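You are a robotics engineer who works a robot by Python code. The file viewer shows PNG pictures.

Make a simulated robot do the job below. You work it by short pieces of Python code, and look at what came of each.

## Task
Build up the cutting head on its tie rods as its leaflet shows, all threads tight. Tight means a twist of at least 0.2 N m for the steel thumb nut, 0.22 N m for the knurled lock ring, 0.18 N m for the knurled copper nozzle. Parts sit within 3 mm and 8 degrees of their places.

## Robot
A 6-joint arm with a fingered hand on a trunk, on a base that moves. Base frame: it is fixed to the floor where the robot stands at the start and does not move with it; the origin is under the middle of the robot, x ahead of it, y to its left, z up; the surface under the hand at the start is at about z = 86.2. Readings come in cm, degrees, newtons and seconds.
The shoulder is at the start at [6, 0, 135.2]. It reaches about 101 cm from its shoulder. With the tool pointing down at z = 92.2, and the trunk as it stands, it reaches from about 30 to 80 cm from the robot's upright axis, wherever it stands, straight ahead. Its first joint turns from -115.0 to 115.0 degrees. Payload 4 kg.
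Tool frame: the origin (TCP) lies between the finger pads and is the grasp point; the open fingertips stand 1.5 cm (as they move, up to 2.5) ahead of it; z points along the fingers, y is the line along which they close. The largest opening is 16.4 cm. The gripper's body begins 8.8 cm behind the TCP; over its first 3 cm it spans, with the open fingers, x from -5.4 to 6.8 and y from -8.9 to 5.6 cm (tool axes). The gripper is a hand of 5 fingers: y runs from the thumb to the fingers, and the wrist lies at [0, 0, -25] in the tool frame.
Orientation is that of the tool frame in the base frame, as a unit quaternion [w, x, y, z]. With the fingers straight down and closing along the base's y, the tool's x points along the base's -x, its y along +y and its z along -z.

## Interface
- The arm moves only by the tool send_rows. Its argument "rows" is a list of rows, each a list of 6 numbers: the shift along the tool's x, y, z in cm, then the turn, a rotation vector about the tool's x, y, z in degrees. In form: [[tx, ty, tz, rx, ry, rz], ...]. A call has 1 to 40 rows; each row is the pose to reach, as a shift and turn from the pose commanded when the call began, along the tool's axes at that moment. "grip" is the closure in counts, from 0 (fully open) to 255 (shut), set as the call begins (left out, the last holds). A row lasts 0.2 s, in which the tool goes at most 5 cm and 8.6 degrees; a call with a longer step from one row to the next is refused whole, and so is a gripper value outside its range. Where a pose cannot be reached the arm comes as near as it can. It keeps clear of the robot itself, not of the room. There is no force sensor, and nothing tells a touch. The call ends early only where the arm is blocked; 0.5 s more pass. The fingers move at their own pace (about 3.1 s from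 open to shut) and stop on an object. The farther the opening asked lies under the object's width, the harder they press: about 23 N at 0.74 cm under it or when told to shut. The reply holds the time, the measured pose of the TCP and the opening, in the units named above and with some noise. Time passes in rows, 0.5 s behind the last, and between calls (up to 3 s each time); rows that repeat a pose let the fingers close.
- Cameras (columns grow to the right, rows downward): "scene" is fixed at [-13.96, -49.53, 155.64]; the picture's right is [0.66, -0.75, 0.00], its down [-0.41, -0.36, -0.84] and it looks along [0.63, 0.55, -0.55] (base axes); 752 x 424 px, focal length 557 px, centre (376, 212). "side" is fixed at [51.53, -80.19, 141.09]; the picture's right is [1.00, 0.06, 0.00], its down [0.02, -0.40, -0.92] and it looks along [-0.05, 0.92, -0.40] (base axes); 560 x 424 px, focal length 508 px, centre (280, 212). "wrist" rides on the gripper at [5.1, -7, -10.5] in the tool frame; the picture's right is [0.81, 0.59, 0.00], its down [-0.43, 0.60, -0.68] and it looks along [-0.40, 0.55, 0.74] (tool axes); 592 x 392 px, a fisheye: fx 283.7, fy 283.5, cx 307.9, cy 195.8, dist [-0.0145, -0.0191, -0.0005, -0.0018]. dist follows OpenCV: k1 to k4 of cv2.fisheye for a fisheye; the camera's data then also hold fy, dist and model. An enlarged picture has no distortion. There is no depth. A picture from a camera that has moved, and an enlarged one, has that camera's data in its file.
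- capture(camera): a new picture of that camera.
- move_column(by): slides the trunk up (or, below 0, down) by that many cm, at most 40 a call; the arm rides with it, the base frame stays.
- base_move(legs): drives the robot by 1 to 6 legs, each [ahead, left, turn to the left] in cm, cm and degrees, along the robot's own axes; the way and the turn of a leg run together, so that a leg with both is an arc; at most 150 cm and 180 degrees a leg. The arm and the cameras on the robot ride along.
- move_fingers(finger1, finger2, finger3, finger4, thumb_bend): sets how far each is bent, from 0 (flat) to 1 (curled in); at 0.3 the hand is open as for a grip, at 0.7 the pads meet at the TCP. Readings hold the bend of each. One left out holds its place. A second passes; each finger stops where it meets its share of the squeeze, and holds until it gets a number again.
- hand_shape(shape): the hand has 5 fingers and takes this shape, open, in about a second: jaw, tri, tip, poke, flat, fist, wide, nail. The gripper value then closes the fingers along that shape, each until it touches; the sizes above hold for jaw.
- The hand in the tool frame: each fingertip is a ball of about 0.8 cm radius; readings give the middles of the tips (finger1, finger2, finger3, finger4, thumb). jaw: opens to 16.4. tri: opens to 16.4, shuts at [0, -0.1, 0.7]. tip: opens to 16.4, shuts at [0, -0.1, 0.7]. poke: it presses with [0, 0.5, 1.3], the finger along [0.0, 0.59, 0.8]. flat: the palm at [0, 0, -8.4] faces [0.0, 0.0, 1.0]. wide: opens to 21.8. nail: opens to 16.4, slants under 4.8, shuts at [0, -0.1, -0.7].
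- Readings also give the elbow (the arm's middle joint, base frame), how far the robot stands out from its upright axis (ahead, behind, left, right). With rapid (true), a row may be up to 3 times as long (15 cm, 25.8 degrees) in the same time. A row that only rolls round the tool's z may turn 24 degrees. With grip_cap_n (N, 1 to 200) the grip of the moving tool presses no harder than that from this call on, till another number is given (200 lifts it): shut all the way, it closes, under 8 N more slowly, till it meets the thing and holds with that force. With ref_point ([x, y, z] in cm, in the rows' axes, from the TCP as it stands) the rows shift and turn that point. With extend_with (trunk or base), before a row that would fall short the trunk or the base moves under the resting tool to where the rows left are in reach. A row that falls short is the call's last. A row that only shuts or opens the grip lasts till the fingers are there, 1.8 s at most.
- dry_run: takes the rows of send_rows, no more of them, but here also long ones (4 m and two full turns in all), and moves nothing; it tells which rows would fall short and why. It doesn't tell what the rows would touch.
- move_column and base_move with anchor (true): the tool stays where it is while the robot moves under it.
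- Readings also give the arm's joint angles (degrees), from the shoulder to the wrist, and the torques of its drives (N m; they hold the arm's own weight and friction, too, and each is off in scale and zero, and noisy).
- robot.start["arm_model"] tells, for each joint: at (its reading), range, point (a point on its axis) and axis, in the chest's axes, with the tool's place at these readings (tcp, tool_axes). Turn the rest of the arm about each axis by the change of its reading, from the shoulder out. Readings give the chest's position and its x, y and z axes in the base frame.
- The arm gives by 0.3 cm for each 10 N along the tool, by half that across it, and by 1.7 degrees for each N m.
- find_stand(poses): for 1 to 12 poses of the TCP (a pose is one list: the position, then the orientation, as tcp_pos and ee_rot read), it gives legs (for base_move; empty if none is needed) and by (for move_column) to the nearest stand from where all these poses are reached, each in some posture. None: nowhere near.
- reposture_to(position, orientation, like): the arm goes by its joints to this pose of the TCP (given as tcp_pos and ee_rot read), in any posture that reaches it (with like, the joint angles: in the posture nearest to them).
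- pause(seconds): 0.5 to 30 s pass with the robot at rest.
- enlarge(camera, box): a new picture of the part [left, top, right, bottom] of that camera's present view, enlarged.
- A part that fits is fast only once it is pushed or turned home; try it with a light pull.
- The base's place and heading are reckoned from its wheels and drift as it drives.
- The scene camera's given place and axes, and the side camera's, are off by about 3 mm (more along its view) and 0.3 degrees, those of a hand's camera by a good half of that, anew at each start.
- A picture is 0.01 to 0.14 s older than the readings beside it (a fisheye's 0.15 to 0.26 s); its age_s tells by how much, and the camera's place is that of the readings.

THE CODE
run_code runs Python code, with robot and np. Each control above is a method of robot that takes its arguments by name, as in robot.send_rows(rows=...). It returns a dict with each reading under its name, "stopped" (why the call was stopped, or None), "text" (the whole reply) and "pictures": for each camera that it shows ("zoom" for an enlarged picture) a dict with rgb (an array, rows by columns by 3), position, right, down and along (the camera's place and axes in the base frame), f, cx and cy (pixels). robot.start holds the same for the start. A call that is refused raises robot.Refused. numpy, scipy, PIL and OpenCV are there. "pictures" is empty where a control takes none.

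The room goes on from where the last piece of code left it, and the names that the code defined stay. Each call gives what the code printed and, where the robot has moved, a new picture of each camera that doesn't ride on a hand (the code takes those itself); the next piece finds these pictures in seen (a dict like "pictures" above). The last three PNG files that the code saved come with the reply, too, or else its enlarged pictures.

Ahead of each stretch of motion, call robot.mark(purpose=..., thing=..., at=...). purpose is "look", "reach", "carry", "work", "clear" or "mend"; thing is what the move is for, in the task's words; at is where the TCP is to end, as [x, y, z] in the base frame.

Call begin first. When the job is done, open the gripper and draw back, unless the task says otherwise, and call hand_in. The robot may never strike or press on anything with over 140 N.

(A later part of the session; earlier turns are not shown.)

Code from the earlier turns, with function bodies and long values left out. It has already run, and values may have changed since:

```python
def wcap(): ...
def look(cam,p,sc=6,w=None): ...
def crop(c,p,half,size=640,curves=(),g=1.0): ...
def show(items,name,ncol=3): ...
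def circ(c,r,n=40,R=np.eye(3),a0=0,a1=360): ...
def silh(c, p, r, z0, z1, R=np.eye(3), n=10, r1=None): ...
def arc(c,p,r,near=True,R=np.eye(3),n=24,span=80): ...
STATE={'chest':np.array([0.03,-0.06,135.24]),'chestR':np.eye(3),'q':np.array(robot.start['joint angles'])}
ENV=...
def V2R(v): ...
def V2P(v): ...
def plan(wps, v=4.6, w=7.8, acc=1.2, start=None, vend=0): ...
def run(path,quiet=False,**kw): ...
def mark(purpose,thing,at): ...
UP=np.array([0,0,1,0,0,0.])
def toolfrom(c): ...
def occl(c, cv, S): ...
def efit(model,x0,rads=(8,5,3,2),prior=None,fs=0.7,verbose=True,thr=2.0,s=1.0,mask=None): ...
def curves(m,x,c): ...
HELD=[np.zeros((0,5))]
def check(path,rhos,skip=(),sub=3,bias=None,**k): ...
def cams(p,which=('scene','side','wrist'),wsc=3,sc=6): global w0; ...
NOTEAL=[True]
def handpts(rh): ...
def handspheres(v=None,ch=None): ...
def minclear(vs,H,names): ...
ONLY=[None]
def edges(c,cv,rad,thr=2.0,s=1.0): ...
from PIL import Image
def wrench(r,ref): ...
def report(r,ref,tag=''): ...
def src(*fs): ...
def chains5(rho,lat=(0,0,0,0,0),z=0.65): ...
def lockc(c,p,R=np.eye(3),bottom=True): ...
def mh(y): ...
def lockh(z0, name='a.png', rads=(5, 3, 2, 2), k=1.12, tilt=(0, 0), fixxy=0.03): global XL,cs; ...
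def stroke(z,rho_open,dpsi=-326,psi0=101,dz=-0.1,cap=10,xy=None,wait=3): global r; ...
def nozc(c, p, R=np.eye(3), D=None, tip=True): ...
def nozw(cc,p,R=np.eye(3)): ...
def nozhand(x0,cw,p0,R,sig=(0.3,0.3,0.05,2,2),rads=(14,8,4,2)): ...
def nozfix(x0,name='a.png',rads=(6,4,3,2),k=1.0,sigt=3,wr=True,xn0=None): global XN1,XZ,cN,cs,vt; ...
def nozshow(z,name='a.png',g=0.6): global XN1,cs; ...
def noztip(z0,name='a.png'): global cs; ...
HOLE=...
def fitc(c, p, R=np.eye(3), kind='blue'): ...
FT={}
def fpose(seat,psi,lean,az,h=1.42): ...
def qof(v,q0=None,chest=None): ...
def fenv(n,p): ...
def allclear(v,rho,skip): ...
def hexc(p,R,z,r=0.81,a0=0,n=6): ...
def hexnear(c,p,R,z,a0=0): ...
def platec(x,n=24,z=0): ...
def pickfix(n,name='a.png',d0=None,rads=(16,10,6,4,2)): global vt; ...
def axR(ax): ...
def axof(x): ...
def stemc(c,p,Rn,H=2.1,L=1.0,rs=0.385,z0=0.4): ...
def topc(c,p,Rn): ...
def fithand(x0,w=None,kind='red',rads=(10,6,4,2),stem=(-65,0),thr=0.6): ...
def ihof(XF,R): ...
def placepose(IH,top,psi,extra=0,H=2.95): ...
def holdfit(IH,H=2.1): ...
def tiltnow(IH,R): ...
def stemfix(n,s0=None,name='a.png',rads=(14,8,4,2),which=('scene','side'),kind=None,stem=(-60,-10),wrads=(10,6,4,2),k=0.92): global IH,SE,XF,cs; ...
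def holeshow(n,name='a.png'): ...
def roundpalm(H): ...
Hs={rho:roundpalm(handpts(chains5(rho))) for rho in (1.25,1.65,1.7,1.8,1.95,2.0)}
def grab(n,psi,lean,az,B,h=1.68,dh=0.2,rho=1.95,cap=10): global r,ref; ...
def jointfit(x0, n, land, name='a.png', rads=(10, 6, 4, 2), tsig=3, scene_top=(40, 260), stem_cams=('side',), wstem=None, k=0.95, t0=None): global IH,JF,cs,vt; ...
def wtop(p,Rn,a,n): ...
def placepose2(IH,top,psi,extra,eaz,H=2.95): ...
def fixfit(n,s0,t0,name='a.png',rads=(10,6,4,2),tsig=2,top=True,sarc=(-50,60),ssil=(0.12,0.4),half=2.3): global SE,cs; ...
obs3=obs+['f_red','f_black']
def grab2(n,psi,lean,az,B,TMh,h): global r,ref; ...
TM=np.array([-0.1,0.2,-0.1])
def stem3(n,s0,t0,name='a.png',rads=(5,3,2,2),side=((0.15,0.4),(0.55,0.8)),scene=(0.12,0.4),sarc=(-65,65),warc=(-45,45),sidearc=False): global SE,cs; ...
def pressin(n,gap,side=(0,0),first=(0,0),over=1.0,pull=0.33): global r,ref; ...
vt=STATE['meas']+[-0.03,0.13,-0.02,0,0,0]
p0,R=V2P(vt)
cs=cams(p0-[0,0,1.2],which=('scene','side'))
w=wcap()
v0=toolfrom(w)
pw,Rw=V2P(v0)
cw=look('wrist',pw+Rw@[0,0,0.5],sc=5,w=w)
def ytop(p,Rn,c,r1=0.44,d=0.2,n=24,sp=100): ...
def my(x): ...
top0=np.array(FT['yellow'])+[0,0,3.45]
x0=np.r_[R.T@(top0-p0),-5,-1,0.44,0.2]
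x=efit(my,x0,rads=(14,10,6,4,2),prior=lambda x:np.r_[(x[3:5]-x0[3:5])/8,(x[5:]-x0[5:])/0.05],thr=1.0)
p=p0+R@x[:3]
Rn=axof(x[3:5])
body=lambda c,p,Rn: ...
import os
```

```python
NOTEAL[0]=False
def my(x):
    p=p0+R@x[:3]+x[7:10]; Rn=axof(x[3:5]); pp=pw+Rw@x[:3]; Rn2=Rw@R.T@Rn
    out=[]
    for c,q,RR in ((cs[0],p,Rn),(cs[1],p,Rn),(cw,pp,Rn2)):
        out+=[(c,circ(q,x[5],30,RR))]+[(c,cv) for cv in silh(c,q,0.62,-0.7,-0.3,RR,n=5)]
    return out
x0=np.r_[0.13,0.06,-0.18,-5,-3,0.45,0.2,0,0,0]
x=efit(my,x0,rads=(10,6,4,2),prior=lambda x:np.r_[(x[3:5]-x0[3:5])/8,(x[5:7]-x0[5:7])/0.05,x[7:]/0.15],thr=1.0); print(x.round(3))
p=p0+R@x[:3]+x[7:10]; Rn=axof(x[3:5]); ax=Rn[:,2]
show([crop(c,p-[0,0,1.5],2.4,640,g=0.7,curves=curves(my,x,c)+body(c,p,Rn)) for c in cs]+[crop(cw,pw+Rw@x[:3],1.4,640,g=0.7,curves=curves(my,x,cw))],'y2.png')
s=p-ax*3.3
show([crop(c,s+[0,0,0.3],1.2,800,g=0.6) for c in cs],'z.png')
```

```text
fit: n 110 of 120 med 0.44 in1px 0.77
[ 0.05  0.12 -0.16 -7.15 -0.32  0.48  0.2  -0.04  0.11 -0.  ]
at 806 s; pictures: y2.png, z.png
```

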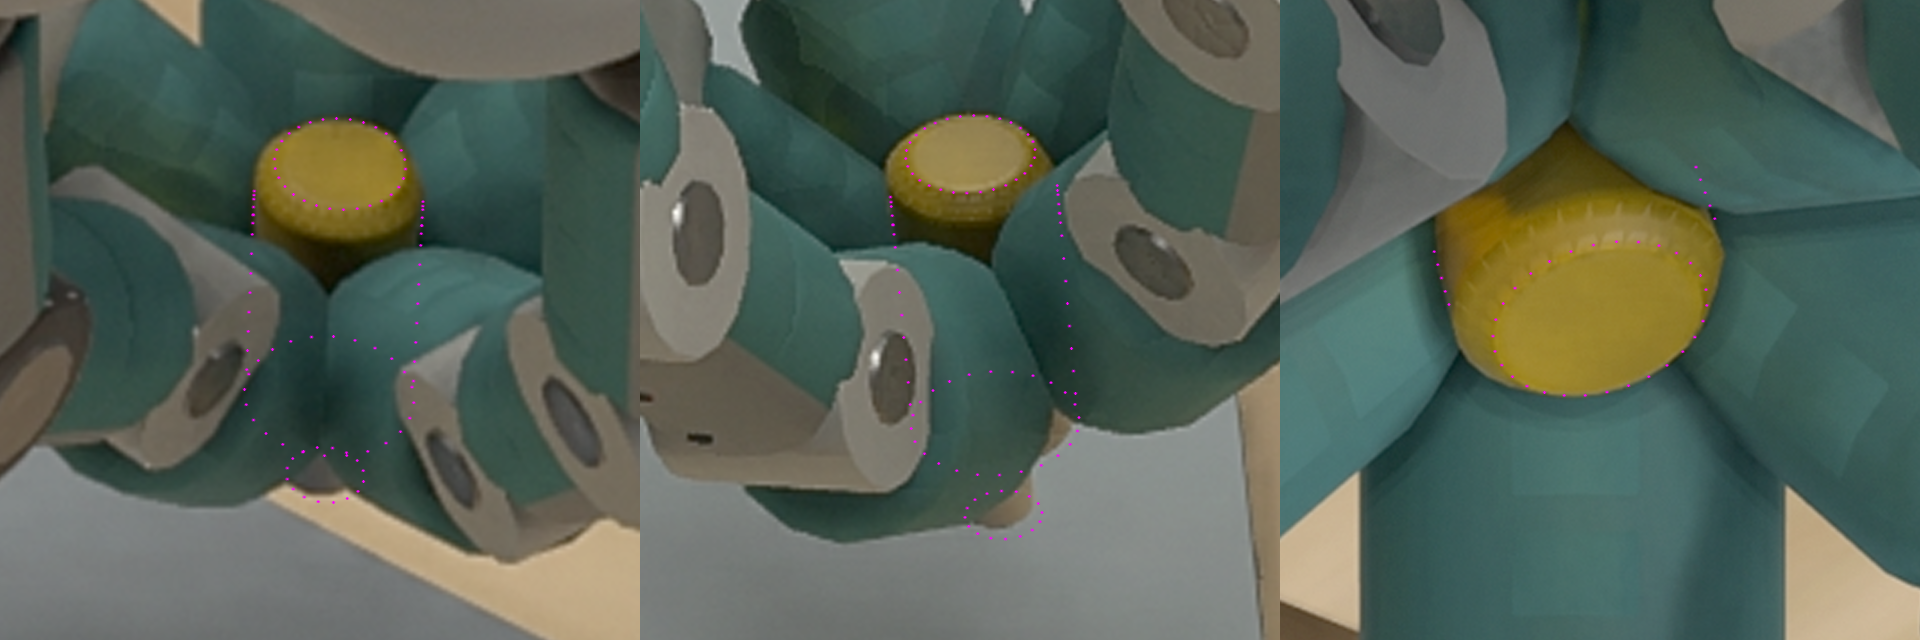

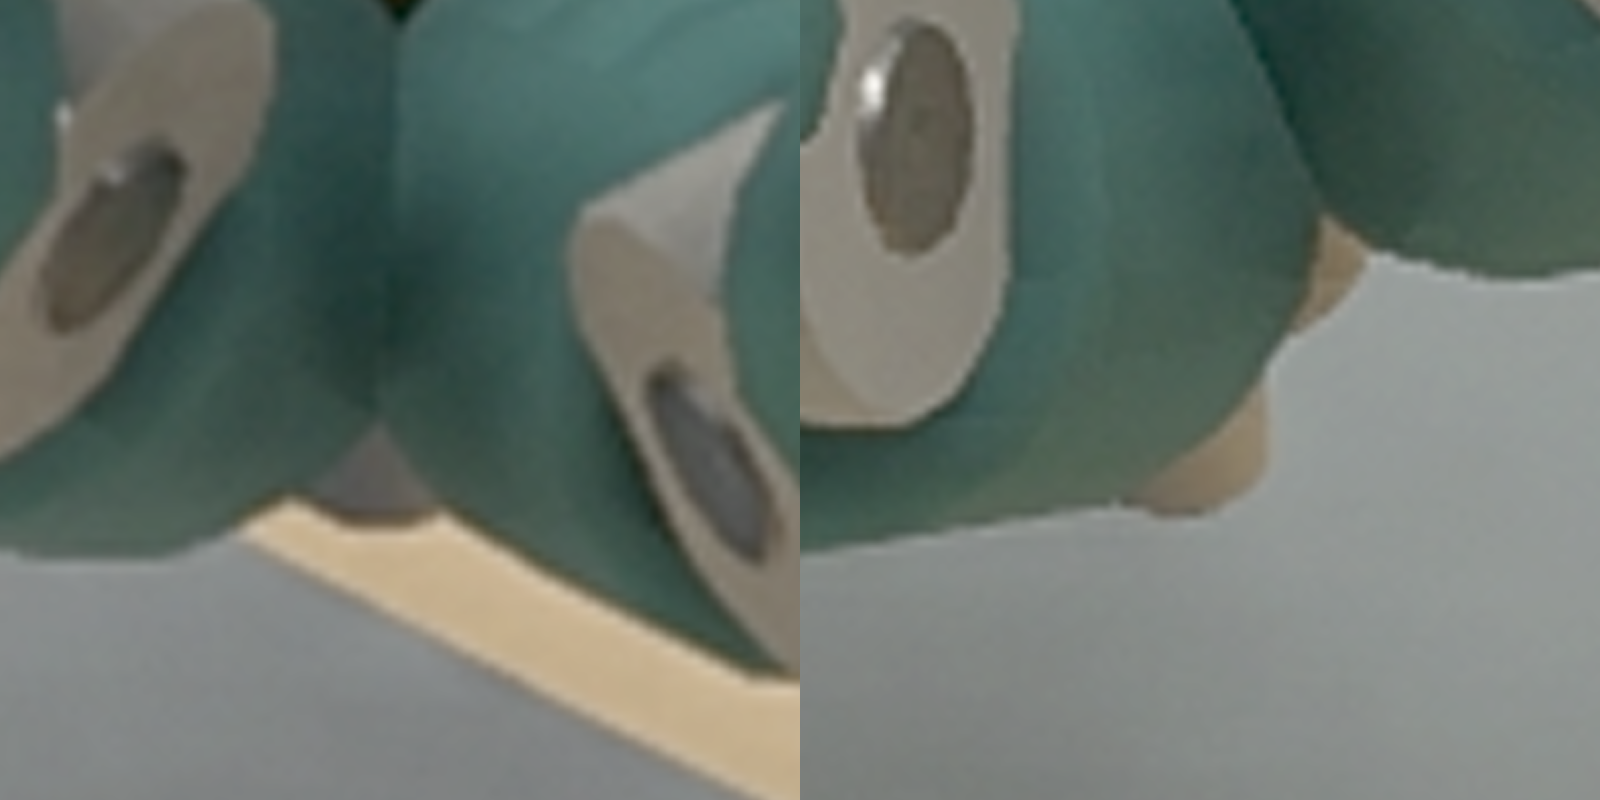

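```python
def my2(x):
    out=my(x); p=p0+R@x[:3]+x[7:10]; Rn=axof(x[3:5]); ax=Rn[:,2]; s=p-ax*x[10]
    az=[np.degrees(np.arctan2(*(c['position']-s)[[1,0]])) for c in cs]
    out+=[(cs[0],circ(s,0.25,12,Rn,az[0]-35,az[0]+35)),(cs[1],circ(s,0.25,16,Rn,az[1]-25,az[1]+65))]
    sl=silh(cs[1],s,0.29,0.1,0.35,Rn,n=8); out+=[(cs[1],max(sl,key=lambda q:q[:,0].mean()))]
    out+=[(cs[1],circ(p-ax*2.42,0.62,8,Rn,az[1]+45,az[1]+70))]
    return out
x0=np.r_[x[:3],-6,0,x[5:10],3.25]
x=efit(my2,x0,rads=(6,4,2),prior=lambda x:np.r_[(x[3:5]-x0[3:5])/8,(x[5:7]-x0[5:7])/0.05,x[7:10]/0.15,(x[10]-3.3)/0.2],thr=1.0); print(x.round(3))
p=p0+R@x[:3]+x[7:10]; Rn=axof(x[3:5]); ax=Rn[:,2]
show([crop(c,p-[0,0,1.7],2.2,800,g=0.7,curves=curves(my2,x,c)) for c in cs],'y2.png')
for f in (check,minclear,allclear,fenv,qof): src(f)
print(list(ENV.keys())); print(Hs.keys(), HOLE, TM)
```

```text
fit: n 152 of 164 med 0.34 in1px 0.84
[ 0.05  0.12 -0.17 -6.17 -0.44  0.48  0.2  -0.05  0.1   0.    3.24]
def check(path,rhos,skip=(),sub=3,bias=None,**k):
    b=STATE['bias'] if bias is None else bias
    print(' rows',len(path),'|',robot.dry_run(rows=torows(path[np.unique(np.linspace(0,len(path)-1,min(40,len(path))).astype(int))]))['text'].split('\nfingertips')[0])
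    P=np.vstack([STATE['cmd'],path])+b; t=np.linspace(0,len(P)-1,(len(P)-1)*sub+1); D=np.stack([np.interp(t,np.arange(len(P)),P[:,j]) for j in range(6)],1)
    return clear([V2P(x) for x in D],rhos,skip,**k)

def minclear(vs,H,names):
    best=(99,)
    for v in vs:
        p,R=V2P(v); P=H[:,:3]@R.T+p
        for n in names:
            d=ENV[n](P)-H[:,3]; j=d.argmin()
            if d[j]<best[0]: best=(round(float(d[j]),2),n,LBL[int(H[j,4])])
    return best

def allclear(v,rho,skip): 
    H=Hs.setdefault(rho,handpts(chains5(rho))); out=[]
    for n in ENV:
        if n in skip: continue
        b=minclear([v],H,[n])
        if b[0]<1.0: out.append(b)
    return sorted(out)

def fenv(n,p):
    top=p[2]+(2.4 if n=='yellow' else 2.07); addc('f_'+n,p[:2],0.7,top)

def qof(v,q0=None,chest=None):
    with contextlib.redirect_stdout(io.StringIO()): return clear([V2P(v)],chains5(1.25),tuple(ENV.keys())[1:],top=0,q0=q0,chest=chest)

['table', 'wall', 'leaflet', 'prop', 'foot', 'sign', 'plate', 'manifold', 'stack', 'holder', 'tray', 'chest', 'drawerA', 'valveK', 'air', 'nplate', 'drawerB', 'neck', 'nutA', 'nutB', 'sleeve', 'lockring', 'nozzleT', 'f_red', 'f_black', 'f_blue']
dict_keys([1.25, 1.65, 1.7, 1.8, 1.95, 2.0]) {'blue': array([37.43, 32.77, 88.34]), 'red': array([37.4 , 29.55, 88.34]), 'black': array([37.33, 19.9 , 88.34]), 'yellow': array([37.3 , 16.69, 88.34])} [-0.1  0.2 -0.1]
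at 806 s; pictures: y2.png
```

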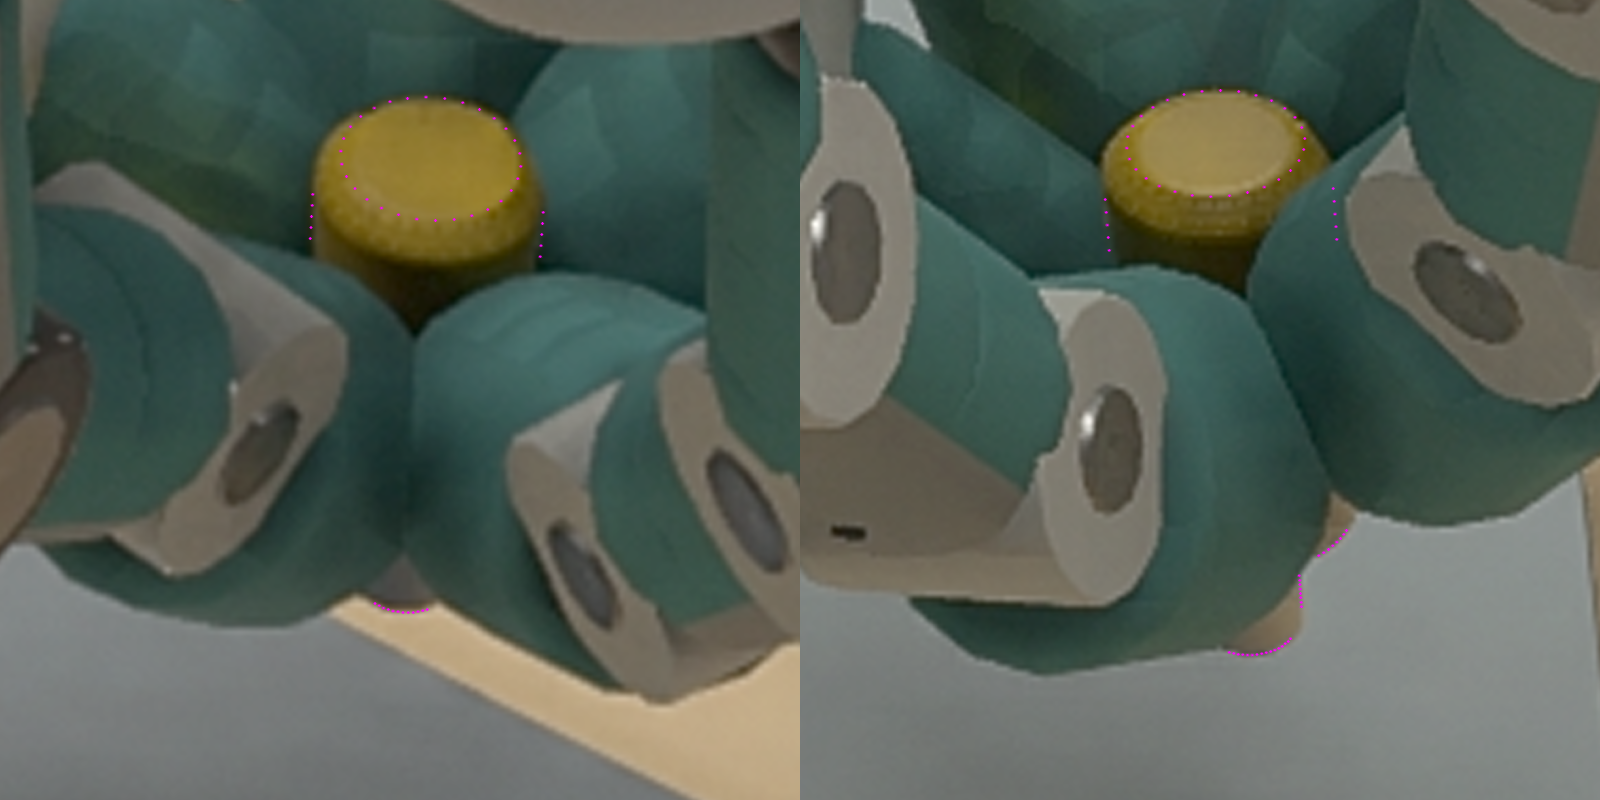

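```python
IH=(x[:3].copy(),R.T@axof(x[3:5])); holdfit(IH,2.45); YL=3.24
print(IH[0],IH[1][:,2].round(3),obs3)
def vis(v,pts,c):
    S=handspheres(v,chains5(1.2)); return (~occl(c,pts,S)).mean()
for ps in (-85,-80,-74,-68,-62,-56):
  for ex in (0,2.5):
    v=placepose2(IH,HOLE['yellow']+[0,0,2.45],ps,ex,225,H=YL); z=-V2R(v)[:,2]
    vh=v+[0,0,1.4,0,0,0]; s=HOLE['yellow']+[0,0,0.6]
    try: vv=[round(vis(vh,circ(s,0.29,20),c),2) for c in cs]
    except Exception as exx: vv=str(exx)
    print(ps,ex,'lean %.1f az %.0f'%(np.degrees(np.arccos(z[2])),np.degrees(np.arctan2(z[1],z[0]))%360),minclear([v],Hs[1.25],obs3),minclear([v],Hs[1.25],['f_black']),minclear([v],Hs[1.7],obs3+['f_black'] if isinstance(obs3,list) else list(obs3)+['f_black']),minclear([v],Hs[1.25],['manifold']),vv)
```

```text
[ 0.05  0.12 -0.17] [ 0.11  0.23 -0.97] ['stack', 'drawerA', 'drawerB', 'nutA', 'nutB', 'neck', 'lockring', 'nozzleT', 'f_red', 'f_black']
-85 0 lean 14.9 az 210 (0.1, 'stack', 'f2') (0.23, 'f_black', 'f1') (-0.28, 'stack', 'f2') (0.53, 'manifold', 'thumb') [np.float64(0.8), np.float64(1.0)]
-85 2.5 lean 17.3 az 212 (0.37, 'f_black', 'f1') (0.37, 'f_black', 'f1') (0.07, 'stack', 'f2') (0.49, 'manifold', 'thumb') [np.float64(0.6), np.float64(1.0)]
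-80 0 lean 14.9 az 215 (0.19, 'stack', 'f2') (0.37, 'f_black', 'f1') (-0.18, 'stack', 'f2') (0.53, 'manifold', 'thumb') [np.float64(1.0), np.float64(1.0)]
-80 2.5 lean 17.3 az 216 (0.51, 'f_black', 'f1') (0.51, 'f_black', 'f1') (0.17, 'stack', 'f2') (0.48, 'manifold', 'thumb') [np.float64(0.8), np.float64(1.0)]
-74 0 lean 14.9 az 221 (0.34, 'stack', 'f2') (0.55, 'f_black', 'f1') (-0.02, 'stack', 'f2') (0.53, 'manifold', 'thumb') [np.float64(1.0), np.float64(1.0)]
-74 2.5 lean 17.4 az 221 (0.68, 'stack', 'f2') (0.69, 'f_black', 'f1') (0.33, 'stack', 'f2') (0.48, 'manifold', 'thumb') [np.float64(1.0), np.float64(1.0)]
-68 0 lean 14.9 az 227 (0.52, 'stack', 'f2') (0.6, 'f_black', 'f2') (0.18, 'stack', 'f2') (0.53, 'manifold', 'thumb') [np.float64(0.9), np.float64(1.0)]
-68 2.5 lean 17.4 az 226 (0.69, 'f_black', 'f2') (0.69, 'f_black', 'f2') (0.5, 'f_black', 'f2') (0.48, 'manifold', 'thumb') [np.float64(0.7), np.float64(1.0)]
-62 0 lean 14.9 az 233 (0.49, 'f_black', 'f2') (0.49, 'f_black', 'f2') (0.28, 'f_black', 'f2') (0.53, 'manifold', 'thumb') [np.float64(0.65), np.float64(1.0)]
-62 2.5 lean 17.4 az 231 (0.58, 'f_black', 'f2') (0.58, 'f_black', 'f2') (0.35, 'f_black', 'f2') (0.48, 'manifold', 'thumb') [np.float64(0.5), np.float64(1.0)]
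-56 0 lean 14.9 az 239 (0.4, 'f_black', 'f2') (0.4, 'f_black', 'f2') (0.14, 'f_black', 'f2') (0.53, 'manifold', 'thumb') [np.float64(0.55), np.float64(1.0)]
-56 2.5 lean 17.3 az 237 (0.5, 'f_black', 'f2') (0.5, 'f_black', 'f2') (0.23, 'f_black', 'f2') (0.48, 'manifold', 'thumb') [np.float64(0.3), np.float64(1.0)]
at 806 s; pictures: none, as the robot has not moved
```

```python
BM=np.array([-0.05,0.22,-0.1,0,0,0])
h=placepose2(IH,HOLE['yellow']+[0,0,YL+0.6],-73,1.8,225,H=YL)-BM; c=STATE['cmd'].copy(); print(h.round(2))
def mid(t,pos): v=c*(1-t)+h*t; v[:3]=pos; return v
path=plan([(mid(0.08,[55.5,-9.8,94.3]),2.5),(mid(0.6,[44,3,95.6]),6),(mid(1,h[:3]+[-1.0,-3.2,2.2]),2.0),(mid(1,h[:3]+[-0.1,-0.2,0.9]),0.7,2.5),(h,0,0.8)],acc=1.0)
check(path,chains5(1.25),top=6,bias=BM)
print(path.round(1))
```

```text
[ 37.22  16.35  92.08 -73.     7.02 -15.13]
 rows 13 | every row is in reach
 clear: [(0.52, 'manifold', 'held', 39), (0.61, 'stack', 'f2', 39), (1.1, 'f_black', 'f1', 39), (1.8, 'nutA', 'palm', 36), (1.9, 'drawerB', 'palm', 39), (2.44, 'holder', 'held', 0)]
 q end [-10.   6.   0. 124.  15.  37. -18.] min [-10.   2.   0.  86.  15.  37. -26.] max [ 18.  33.   0. 125.  17.  46. -18.] ik err 0.00
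[[ 56.8 -11.2  92.6 -94.7   7.5 -19.5]
 [ 56.  -10.3  93.5 -93.8   7.5 -19.4]
 [ 54.5  -8.7  94.3 -92.3   7.5 -19.1]
 [ 52.3  -6.3  94.7 -90.1   7.4 -18.6]
 [ 49.6  -3.2  95.  -87.3   7.4 -18. ]
 [ 46.6   0.1  95.3 -84.4   7.3 -17.4]
 [ 43.7   3.5  95.3 -81.4   7.2 -16.8]
 [ 41.    6.9  95.1 -78.4   7.1 -16.2]
 [ 38.4  10.2  94.7 -75.5   7.1 -15.6]
 [ 36.7  13.   94.2 -73.4   7.  -15.2]
 [ 36.8  15.2  93.4 -73.    7.  -15.1]
 [ 37.2  16.2  92.6 -73.    7.  -15.1]
 [ 37.2  16.3  92.1 -73.    7.  -15.1]]
at 806 s; pictures: scene, side
```

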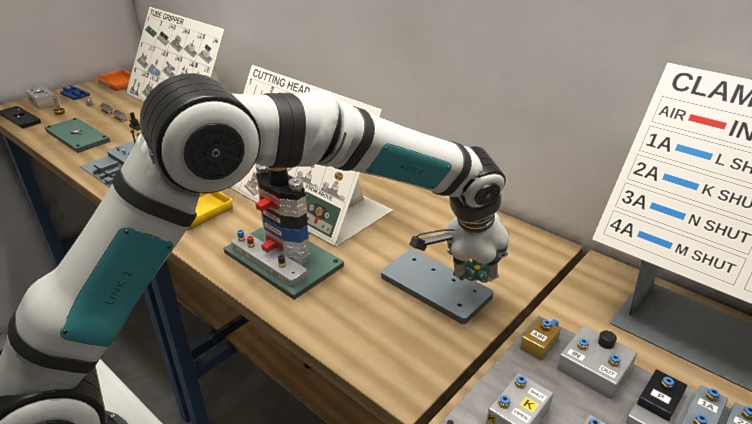

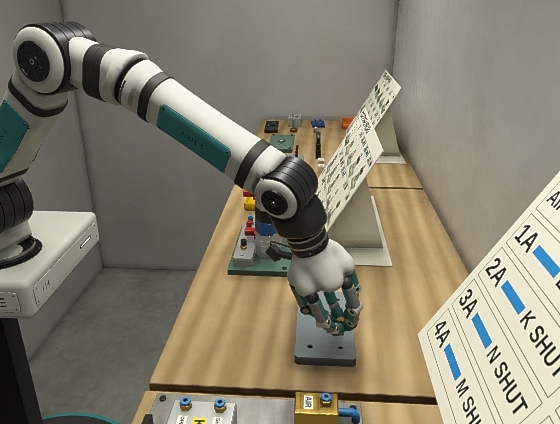

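```python
mark('carry','yellow plug',h[:3]-[0,0,1.4])
r=run(path); 
vt=STATE['meas']+np.r_[TM,0,0,0]; p0,R=V2P(vt); t0=tiltnow(IH,R); s0=p0+R@(IH[0]-IH[1][:,2]*YL); print('pred stem-hole',(s0-HOLE['yellow']).round(2),t0.round(1))
cs=cams(s0+[0,0,1.3],which=('scene','side'))
show([crop(c,s0+[0,0,1.3],2.4,800,g=0.65,curves=[circ(HOLE['yellow'],0.38,24),circ(s0,0.25,16),circ(p0+R@IH[0],0.48,20,axof(t0))]) for c in cs],'a.png')
show([crop(c,s0+[0,0,0],1.1,800,g=0.6) for c in cs],'z.png')
```

```text
t 809.6 stopped None | meas [ 37.24  16.45  92.13 -72.81   6.99 -15.29] off [ 0.02  0.1   0.05  0.19 -0.04 -0.16] | w 0.72 bend [0.68, 0.68, 0.68, 0.68, 0.68]
   q [-9.0, 5.5, 0.0, 124.2, 15.0, 37.0, -18.9] tq [0.51, -14.17, -0.13, -5.48, 0.51, -0.21, 0.0]
pred stem-hole [-0.02  0.08  0.65] [-1.4 -1.3]
at 810 s; pictures: scene, side, a.png, z.png
```

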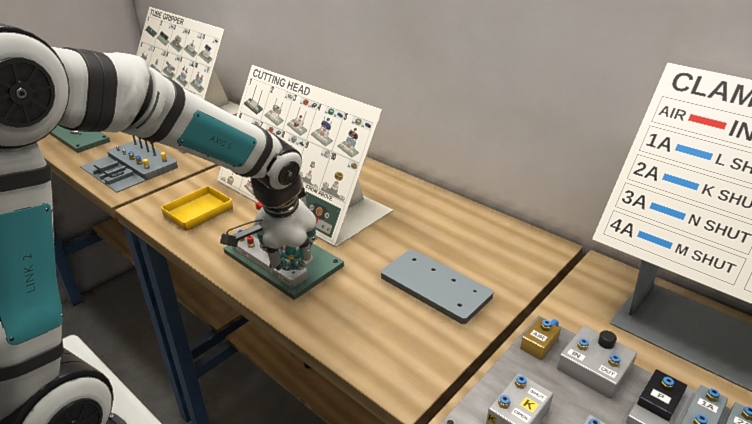

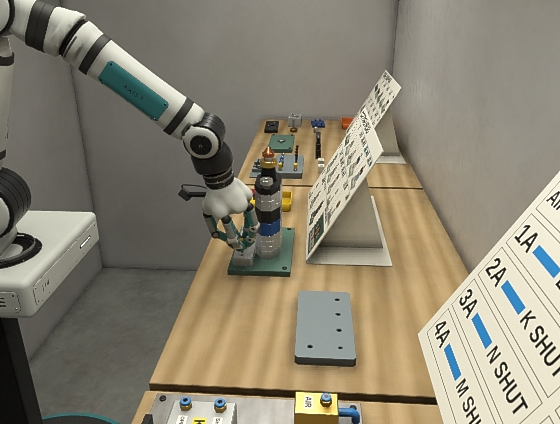

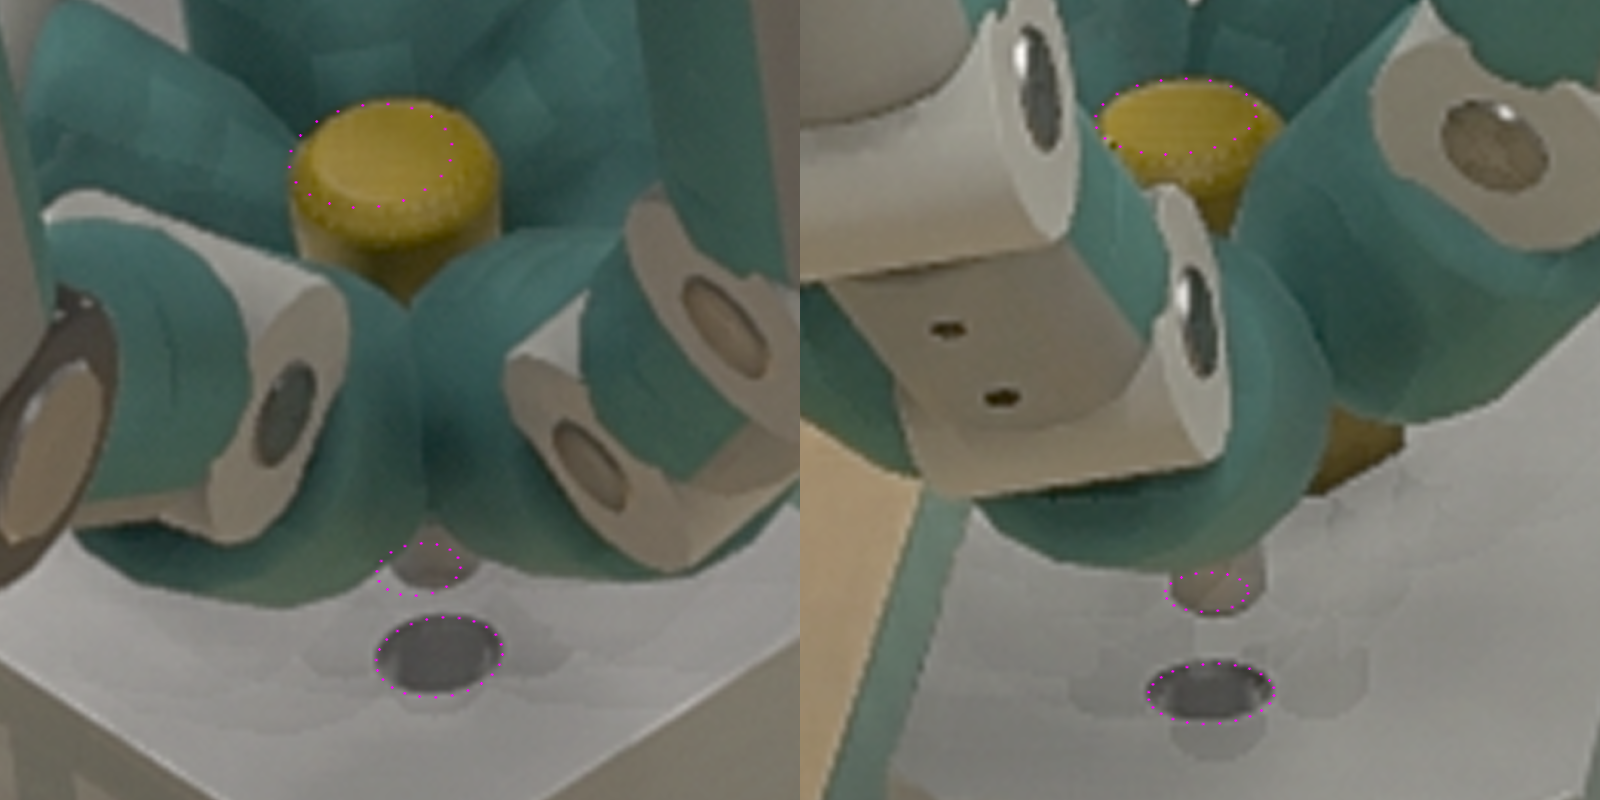

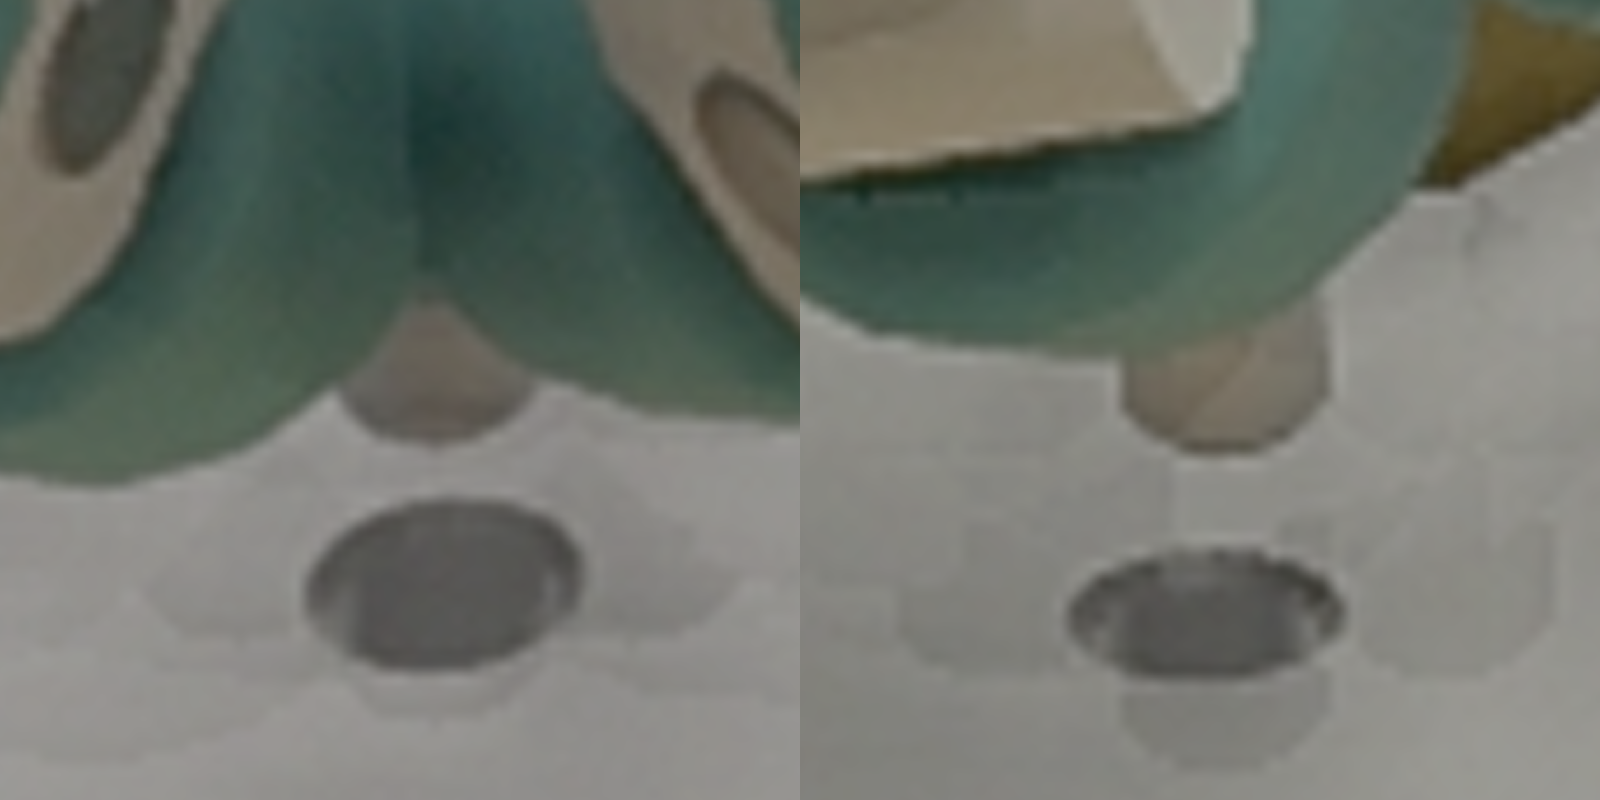

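```python
def m3(x):
    s=x[:3]; Rn=axof(x[3:5]); ax=Rn[:,2]; p=s+ax*YL; az=[np.degrees(np.arctan2(*(c['position']-s)[[1,0]])) for c in cs]
    out=[(cs[0],circ(s,0.25,16,Rn,az[0]-60,az[0]+60)),(cs[1],circ(s,0.25,16,Rn,az[1]-65,az[1]+65))]
    out+=[(cs[1],cv) for cv in silh(cs[1],s,0.29,0.08,0.2,Rn,n=6)]
    out+=[(cs[0],circ(p,0.48,24,Rn))]+[(cs[0],cv) for cv in silh(cs[0],p,0.62,-0.6,-0.3,Rn,n=5)]+[(cs[1],circ(p,0.48,14,Rn,az[1]+110,az[1]+250))]
    out+=[(c,circ(np.r_[x[5:7],88.34],0.38,24)) for c in cs]
    return out
x0=np.r_[s0+[0.05,-0.05,0],t0,HOLE['yellow'][:2]]
x=efit(m3,x0,rads=(6,4,2),prior=lambda x:np.r_[(x[3:5]-t0)/3],thr=0.8); print('stem-hole',(x[:3]-np.r_[x[5:7],88.34]).round(3),'tilt',x[3:5].round(1),'hole',x[5:7].round(3))
show([crop(c,s0+[0,0,1.3],2.4,800,g=0.65,curves=curves(m3,x,c)) for c in cs],'a.png')
```

```text
fit: n 137 of 140 med 0.27 in1px 0.91
stem-hole [ 0.06 -0.03  0.69] tilt [-1.7 -1.1] hole [37.31 16.71]
at 810 s; pictures: a.png
```

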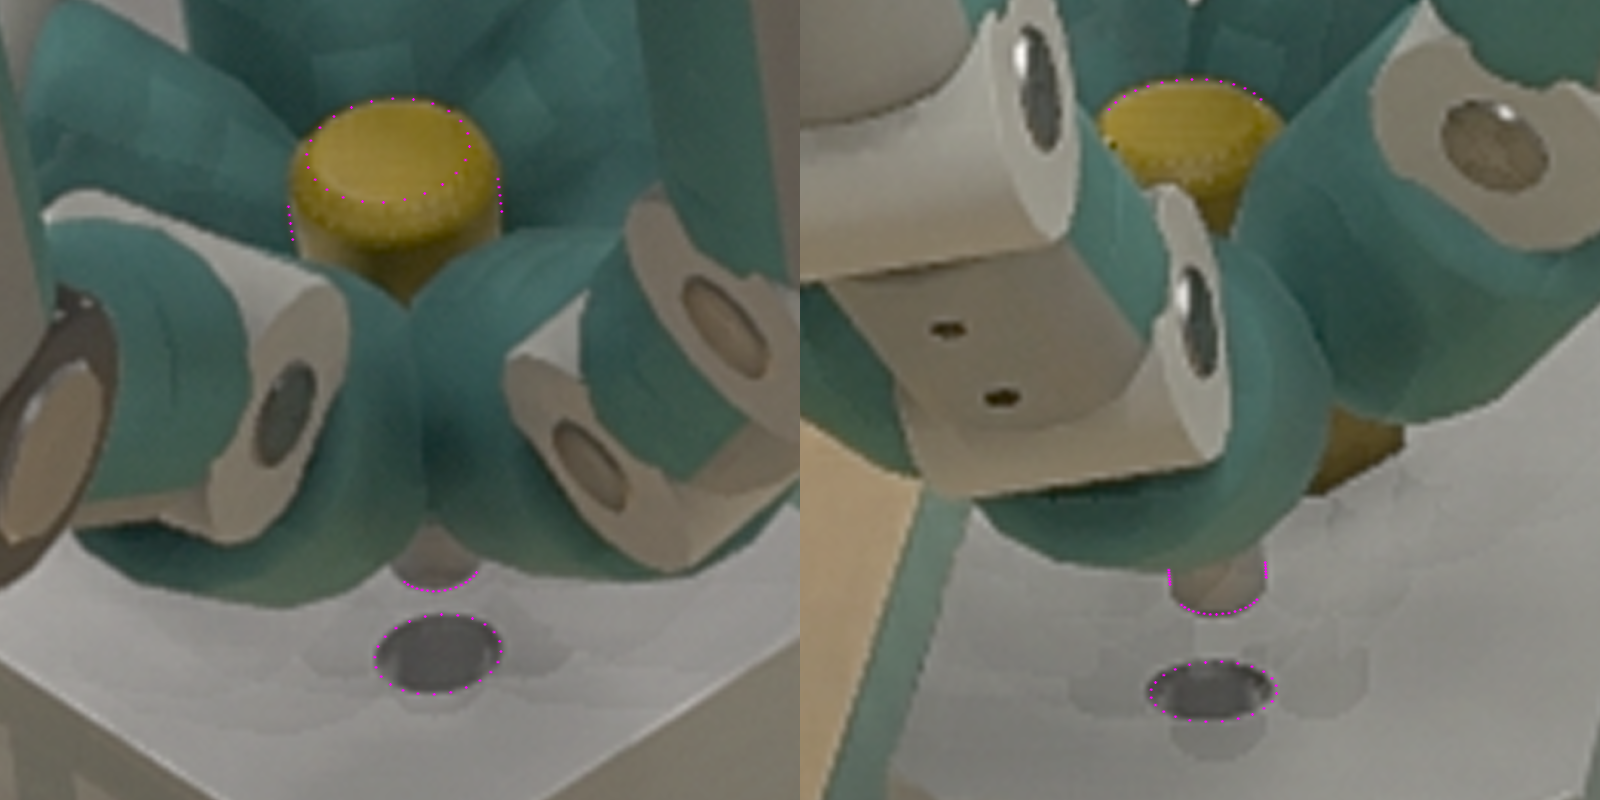

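```python
HOLE['yellow'][:2]=x[5:7]
ref=list(STATE['r']['joint torques']); c=STATE['cmd'].copy(); c1=c+[-0.04,0.04,-0.12,0,0,0]
g=c+[-0.04,0.04,-0.69-0.4,0,0,0]; r=run(np.vstack([c1,plan([g],v=0.3,acc=0.4,start=c1)]),quiet=True); report(r,ref,'enter')
if wrench(r,ref)[2]<-3.5 or abs(wrench(r,ref)[2])>3.5: print('resists'); holeshow('yellow')
else:
    mark('work','yellow plug',HOLE['yellow']+[0,0,2.3])
    home=g+[0.06,0.05,-0.4,0,0,0]; r=run(plan([(home,0.1),home-UP*1.35],v=0.3,acc=0.4),quiet=True); report(r,ref,'press'); holeshow('yellow','b.png')
    r=run(plan([home+UP*0.3],v=0.45,acc=0.5),quiet=True); report(r,ref,'pull'); holeshow('yellow')
```

```text
enter 811.0 None psi -73 tq7 -0.02 Mz 0.02 F u 2.7 n 1.7 up -2.2 off [ 0.02 -0.06 -0.05] 
     rho [1.12 1.11 1.19 1.2  1.19] z [0.68 0.68 0.55 0.55 0.61] lag [ 3. -1. -0.  0. -0.]
press 812.7 None psi -73 tq7 0.07 Mz -0.03 F u 1.3 n 4.4 up -21.9 off [-0.14 -0.05  1.13] 
     rho [1.13 1.11 1.24 1.12 1.09] z [0.69 0.68 0.62 0.61 0.63] lag [ 1. -1. -1.  2.  3.]
pull 813.8 None psi -73 tq7 0.09 Mz -0.09 F u 2.1 n 0.6 up 3.1 off [-0.06 -0.08 -0.29] 
     rho [1.13 1.11 1.24 1.21 1.09] z [0.69 0.68 0.62 0.62 0.63] lag [ 1. -1. -1. -1.  3.]
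at 814 s; pictures: scene, side, b.png, a.png
```

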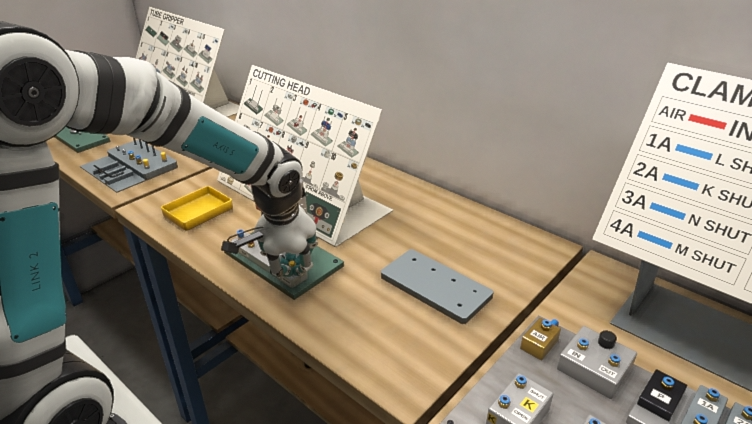

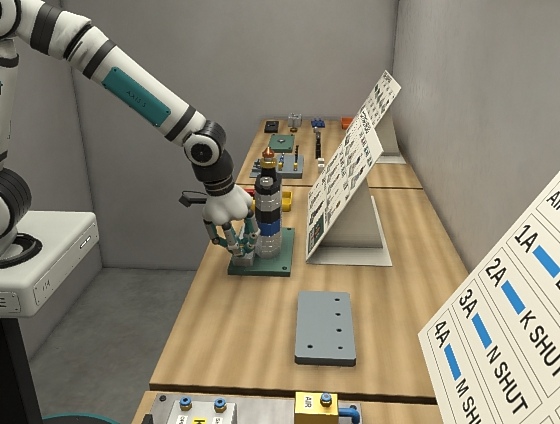

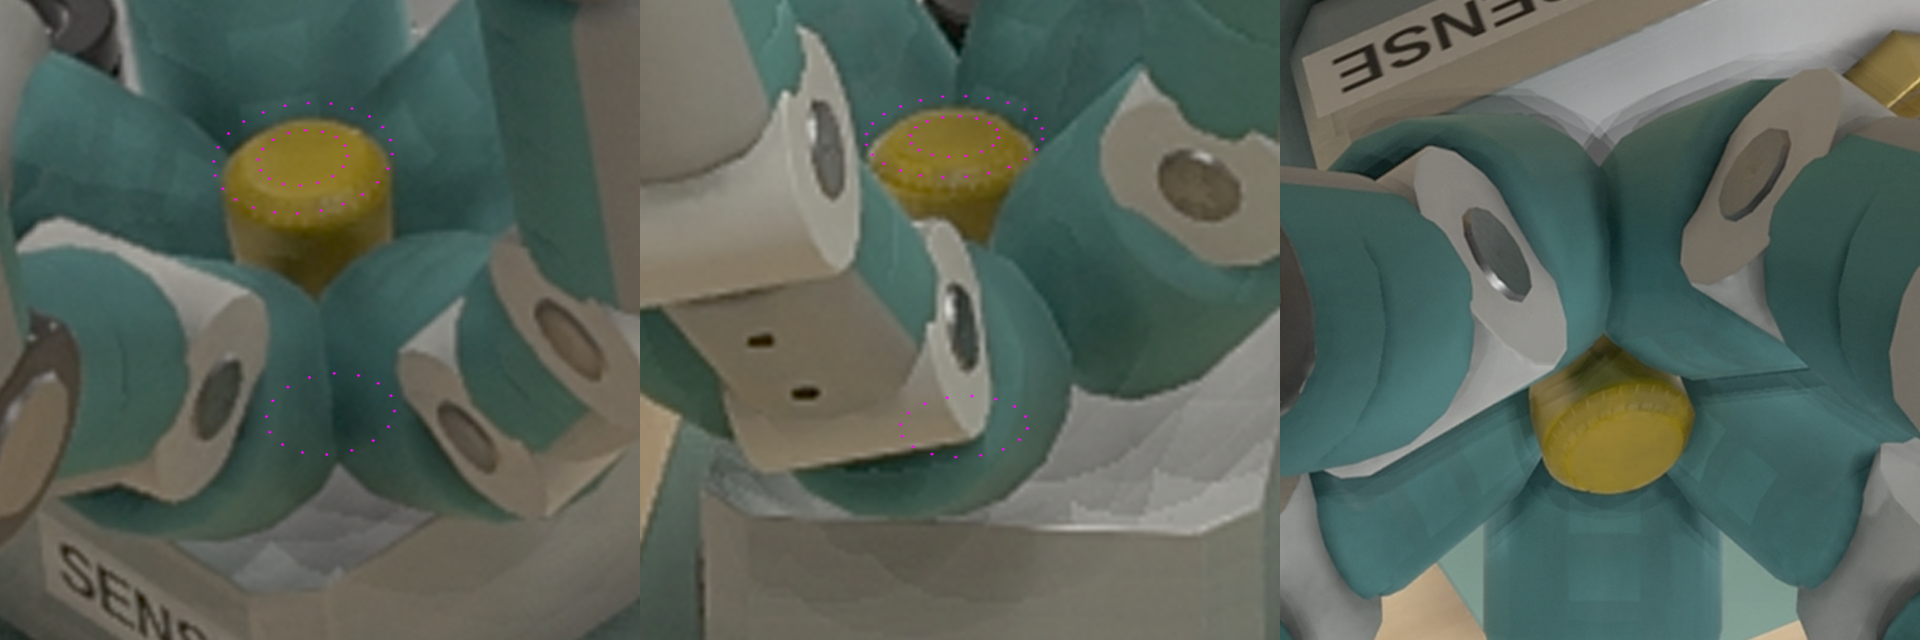

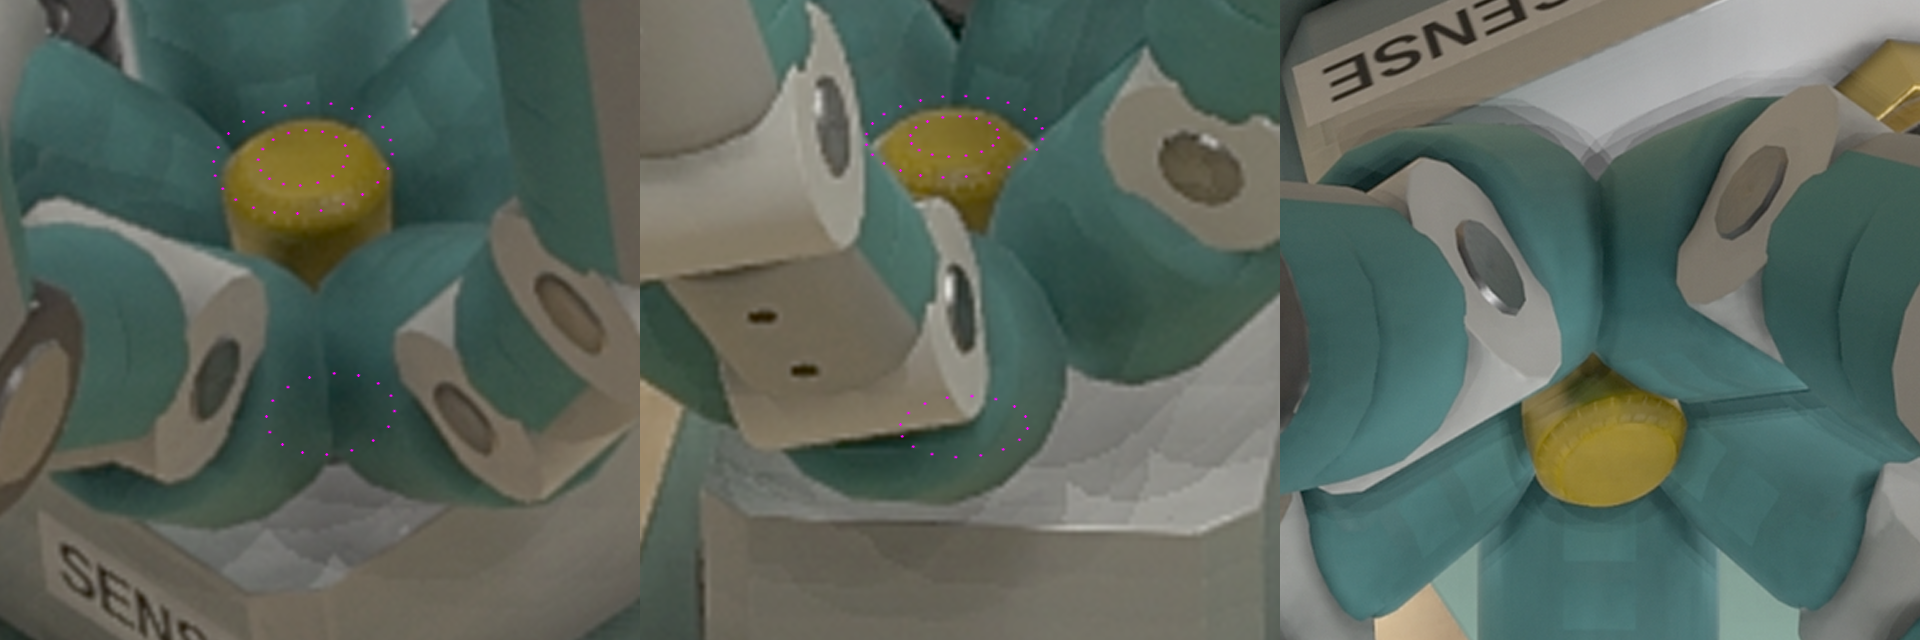

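```python
HELD[0]=np.zeros((0,5)); fenv('yellow',HOLE['yellow'])
c=STATE['cmd'].copy(); rel=home.copy(); rel[:3]+=[-0.05,-0.05,0.03]; ax=-V2R(rel)[:,2]
def at(pos,k=1,dpsi=0): v=rel.copy(); v[:3]=pos; v[4:]*=k; v[3]+=dpsi; return v
w1=at(rel[:3]+[-0.25,-0.25,2.2]); w2=at([33.0,13.5,97.5]); w3=at([24.5,15.5,104],1,0)
path=np.vstack([[rel],plan([(w1,0.9,1.6),(w2,3.5,3.5),(w3,0,2.2)],start=rel,acc=0.9)])
print(path.round(1))
check(path,chains5(1.7),skip=('f_yellow',),top=6,bias=BM)
for i,v in enumerate(path):
    print(i,minclear([v+BM],Hs[1.7],['f_yellow']),[minclear([v+BM],Hs.setdefault(rr,handpts(chains5(rr))),[k for k in ENV if k not in('chest',)]) for rr in (1.7,4,6.5,9)])
```

```text
[[ 37.2  16.4  90.6 -73.    7.  -15.1]
 [ 37.1  16.3  91.  -73.    7.  -15.1]
 [ 37.   16.2  92.2 -73.    7.  -15.1]
 [ 36.1  15.6  93.8 -73.    7.  -15.1]
 [ 34.5  14.5  95.7 -73.    7.  -15.1]
 [ 32.3  13.9  97.9 -73.    7.  -15.1]
 [ 30.4  14.1  99.5 -73.    7.  -15.1]
 [ 28.8  14.5 100.7 -73.    7.  -15.1]
 [ 27.2  14.9 101.9 -73.    7.  -15.1]
 [ 25.8  15.2 103.  -73.    7.  -15.1]
 [ 24.8  15.4 103.7 -73.    7.  -15.1]
 [ 24.5  15.5 104.  -73.    7.  -15.1]]
 rows 12 | would fall short: row 9, 10, 11, 12 (row 9: joint 2 at its end (1 is at the shoulder); short by 0.6 cm and 0.0 degrees; the last pose is in reach with the trunk moved by 10.0 cm; with extend_with the robot looks for a place from which the rows are in reach)
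 clear: [(0.2, 'stack', 'f2', 0), (0.31, 'manifold', 'thumb', 3), (0.49, 'f_black', 'f1', 0), (0.82, 'drawerB', 'palm', 3), (2.06, 'nutA', 'palm', 9), (2.31, 'plate', 'thumb', 3)]
 q end [-12. -25.   0. 135.  10.  56. -10.] min [-12. -25.   0. 125.  10.  34. -20.] max [ -7.   7.   0. 135.  16.  56. -10.] ik err 0.00
0 (0.12, 'f_yellow', 'f2') [(0.12, 'f_yellow', 'f2'), (-1.0, 'stack', 'f2'), (-1.93, 'stack', 'f2'), (-3.45, 'stack', 'f2')]
1 (0.06, 'f_yellow', 'f2') [(0.06, 'f_yellow', 'f2'), (-0.93, 'stack', 'f2'), (-1.87, 'stack', 'f2'), (-3.4, 'stack', 'f2')]
2 (0.43, 'f_yellow', 'f4') [(0.43, 'f_yellow', 'f4'), (-0.73, 'stack', 'f2'), (-1.67, 'stack', 'f2'), (-3.26, 'stack', 'f2')]
3 (1.89, 'f_yellow', 'f3') [(1.61, 'stack', 'f2'), (0.35, 'stack', 'f2'), (-0.59, 'stack', 'f2'), (-2.37, 'stack', 'f2')]
4 (4.08, 'f_yellow', 'f2') [(3.54, 'stack', 'f2'), (2.28, 'stack', 'f2'), (1.34, 'stack', 'f2'), (-0.76, 'stack', 'f2')]
5 (6.86, 'f_yellow', 'f3') [(5.71, 'stack', 'f2'), (4.53, 'stack', 'f2'), (3.5, 'drawerB', 'f2'), (1.25, 'drawerB', 'f2')]
6 (8.98, 'f_yellow', 'f3') [(7.44, 'stack', 'f2'), (6.44, 'drawerB', 'f2'), (4.33, 'drawerB', 'f2'), (2.06, 'drawerB', 'f2')]
7 (10.71, 'f_yellow', 'f3') [(8.86, 'drawerB', 'f2'), (7.37, 'drawerB', 'f2'), (5.24, 'drawerB', 'f2'), (3.32, 'drawerB', 'f2')]
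8 (12.51, 'f_yellow', 'f3') [(10.16, 'drawerB', 'f2'), (8.6, 'drawerB', 'f2'), (6.61, 'drawerB', 'f2'), (5.03, 'drawerB', 'f2')]
9 (14.25, 'f_yellow', 'f3') [(11.5, 'drawerB', 'f2'), (9.89, 'drawerB', 'f2'), (8.12, 'drawerB', 'f2'), (6.77, 'drawerB', 'f2')]
10 (15.36, 'f_yellow', 'f3') [(12.37, 'drawerB', 'f2'), (10.78, 'drawerB', 'f2'), (9.13, 'drawerB', 'f2'), (7.9, 'drawerB', 'f2')]
11 (15.76, 'f_yellow', 'f3') [(12.69, 'drawerB', 'f2'), (11.12, 'drawerB', 'f2'), (9.51, 'drawerB', 'f2'), (8.31, 'drawerB', 'f2')]
at 814 s; pictures: scene, side
```

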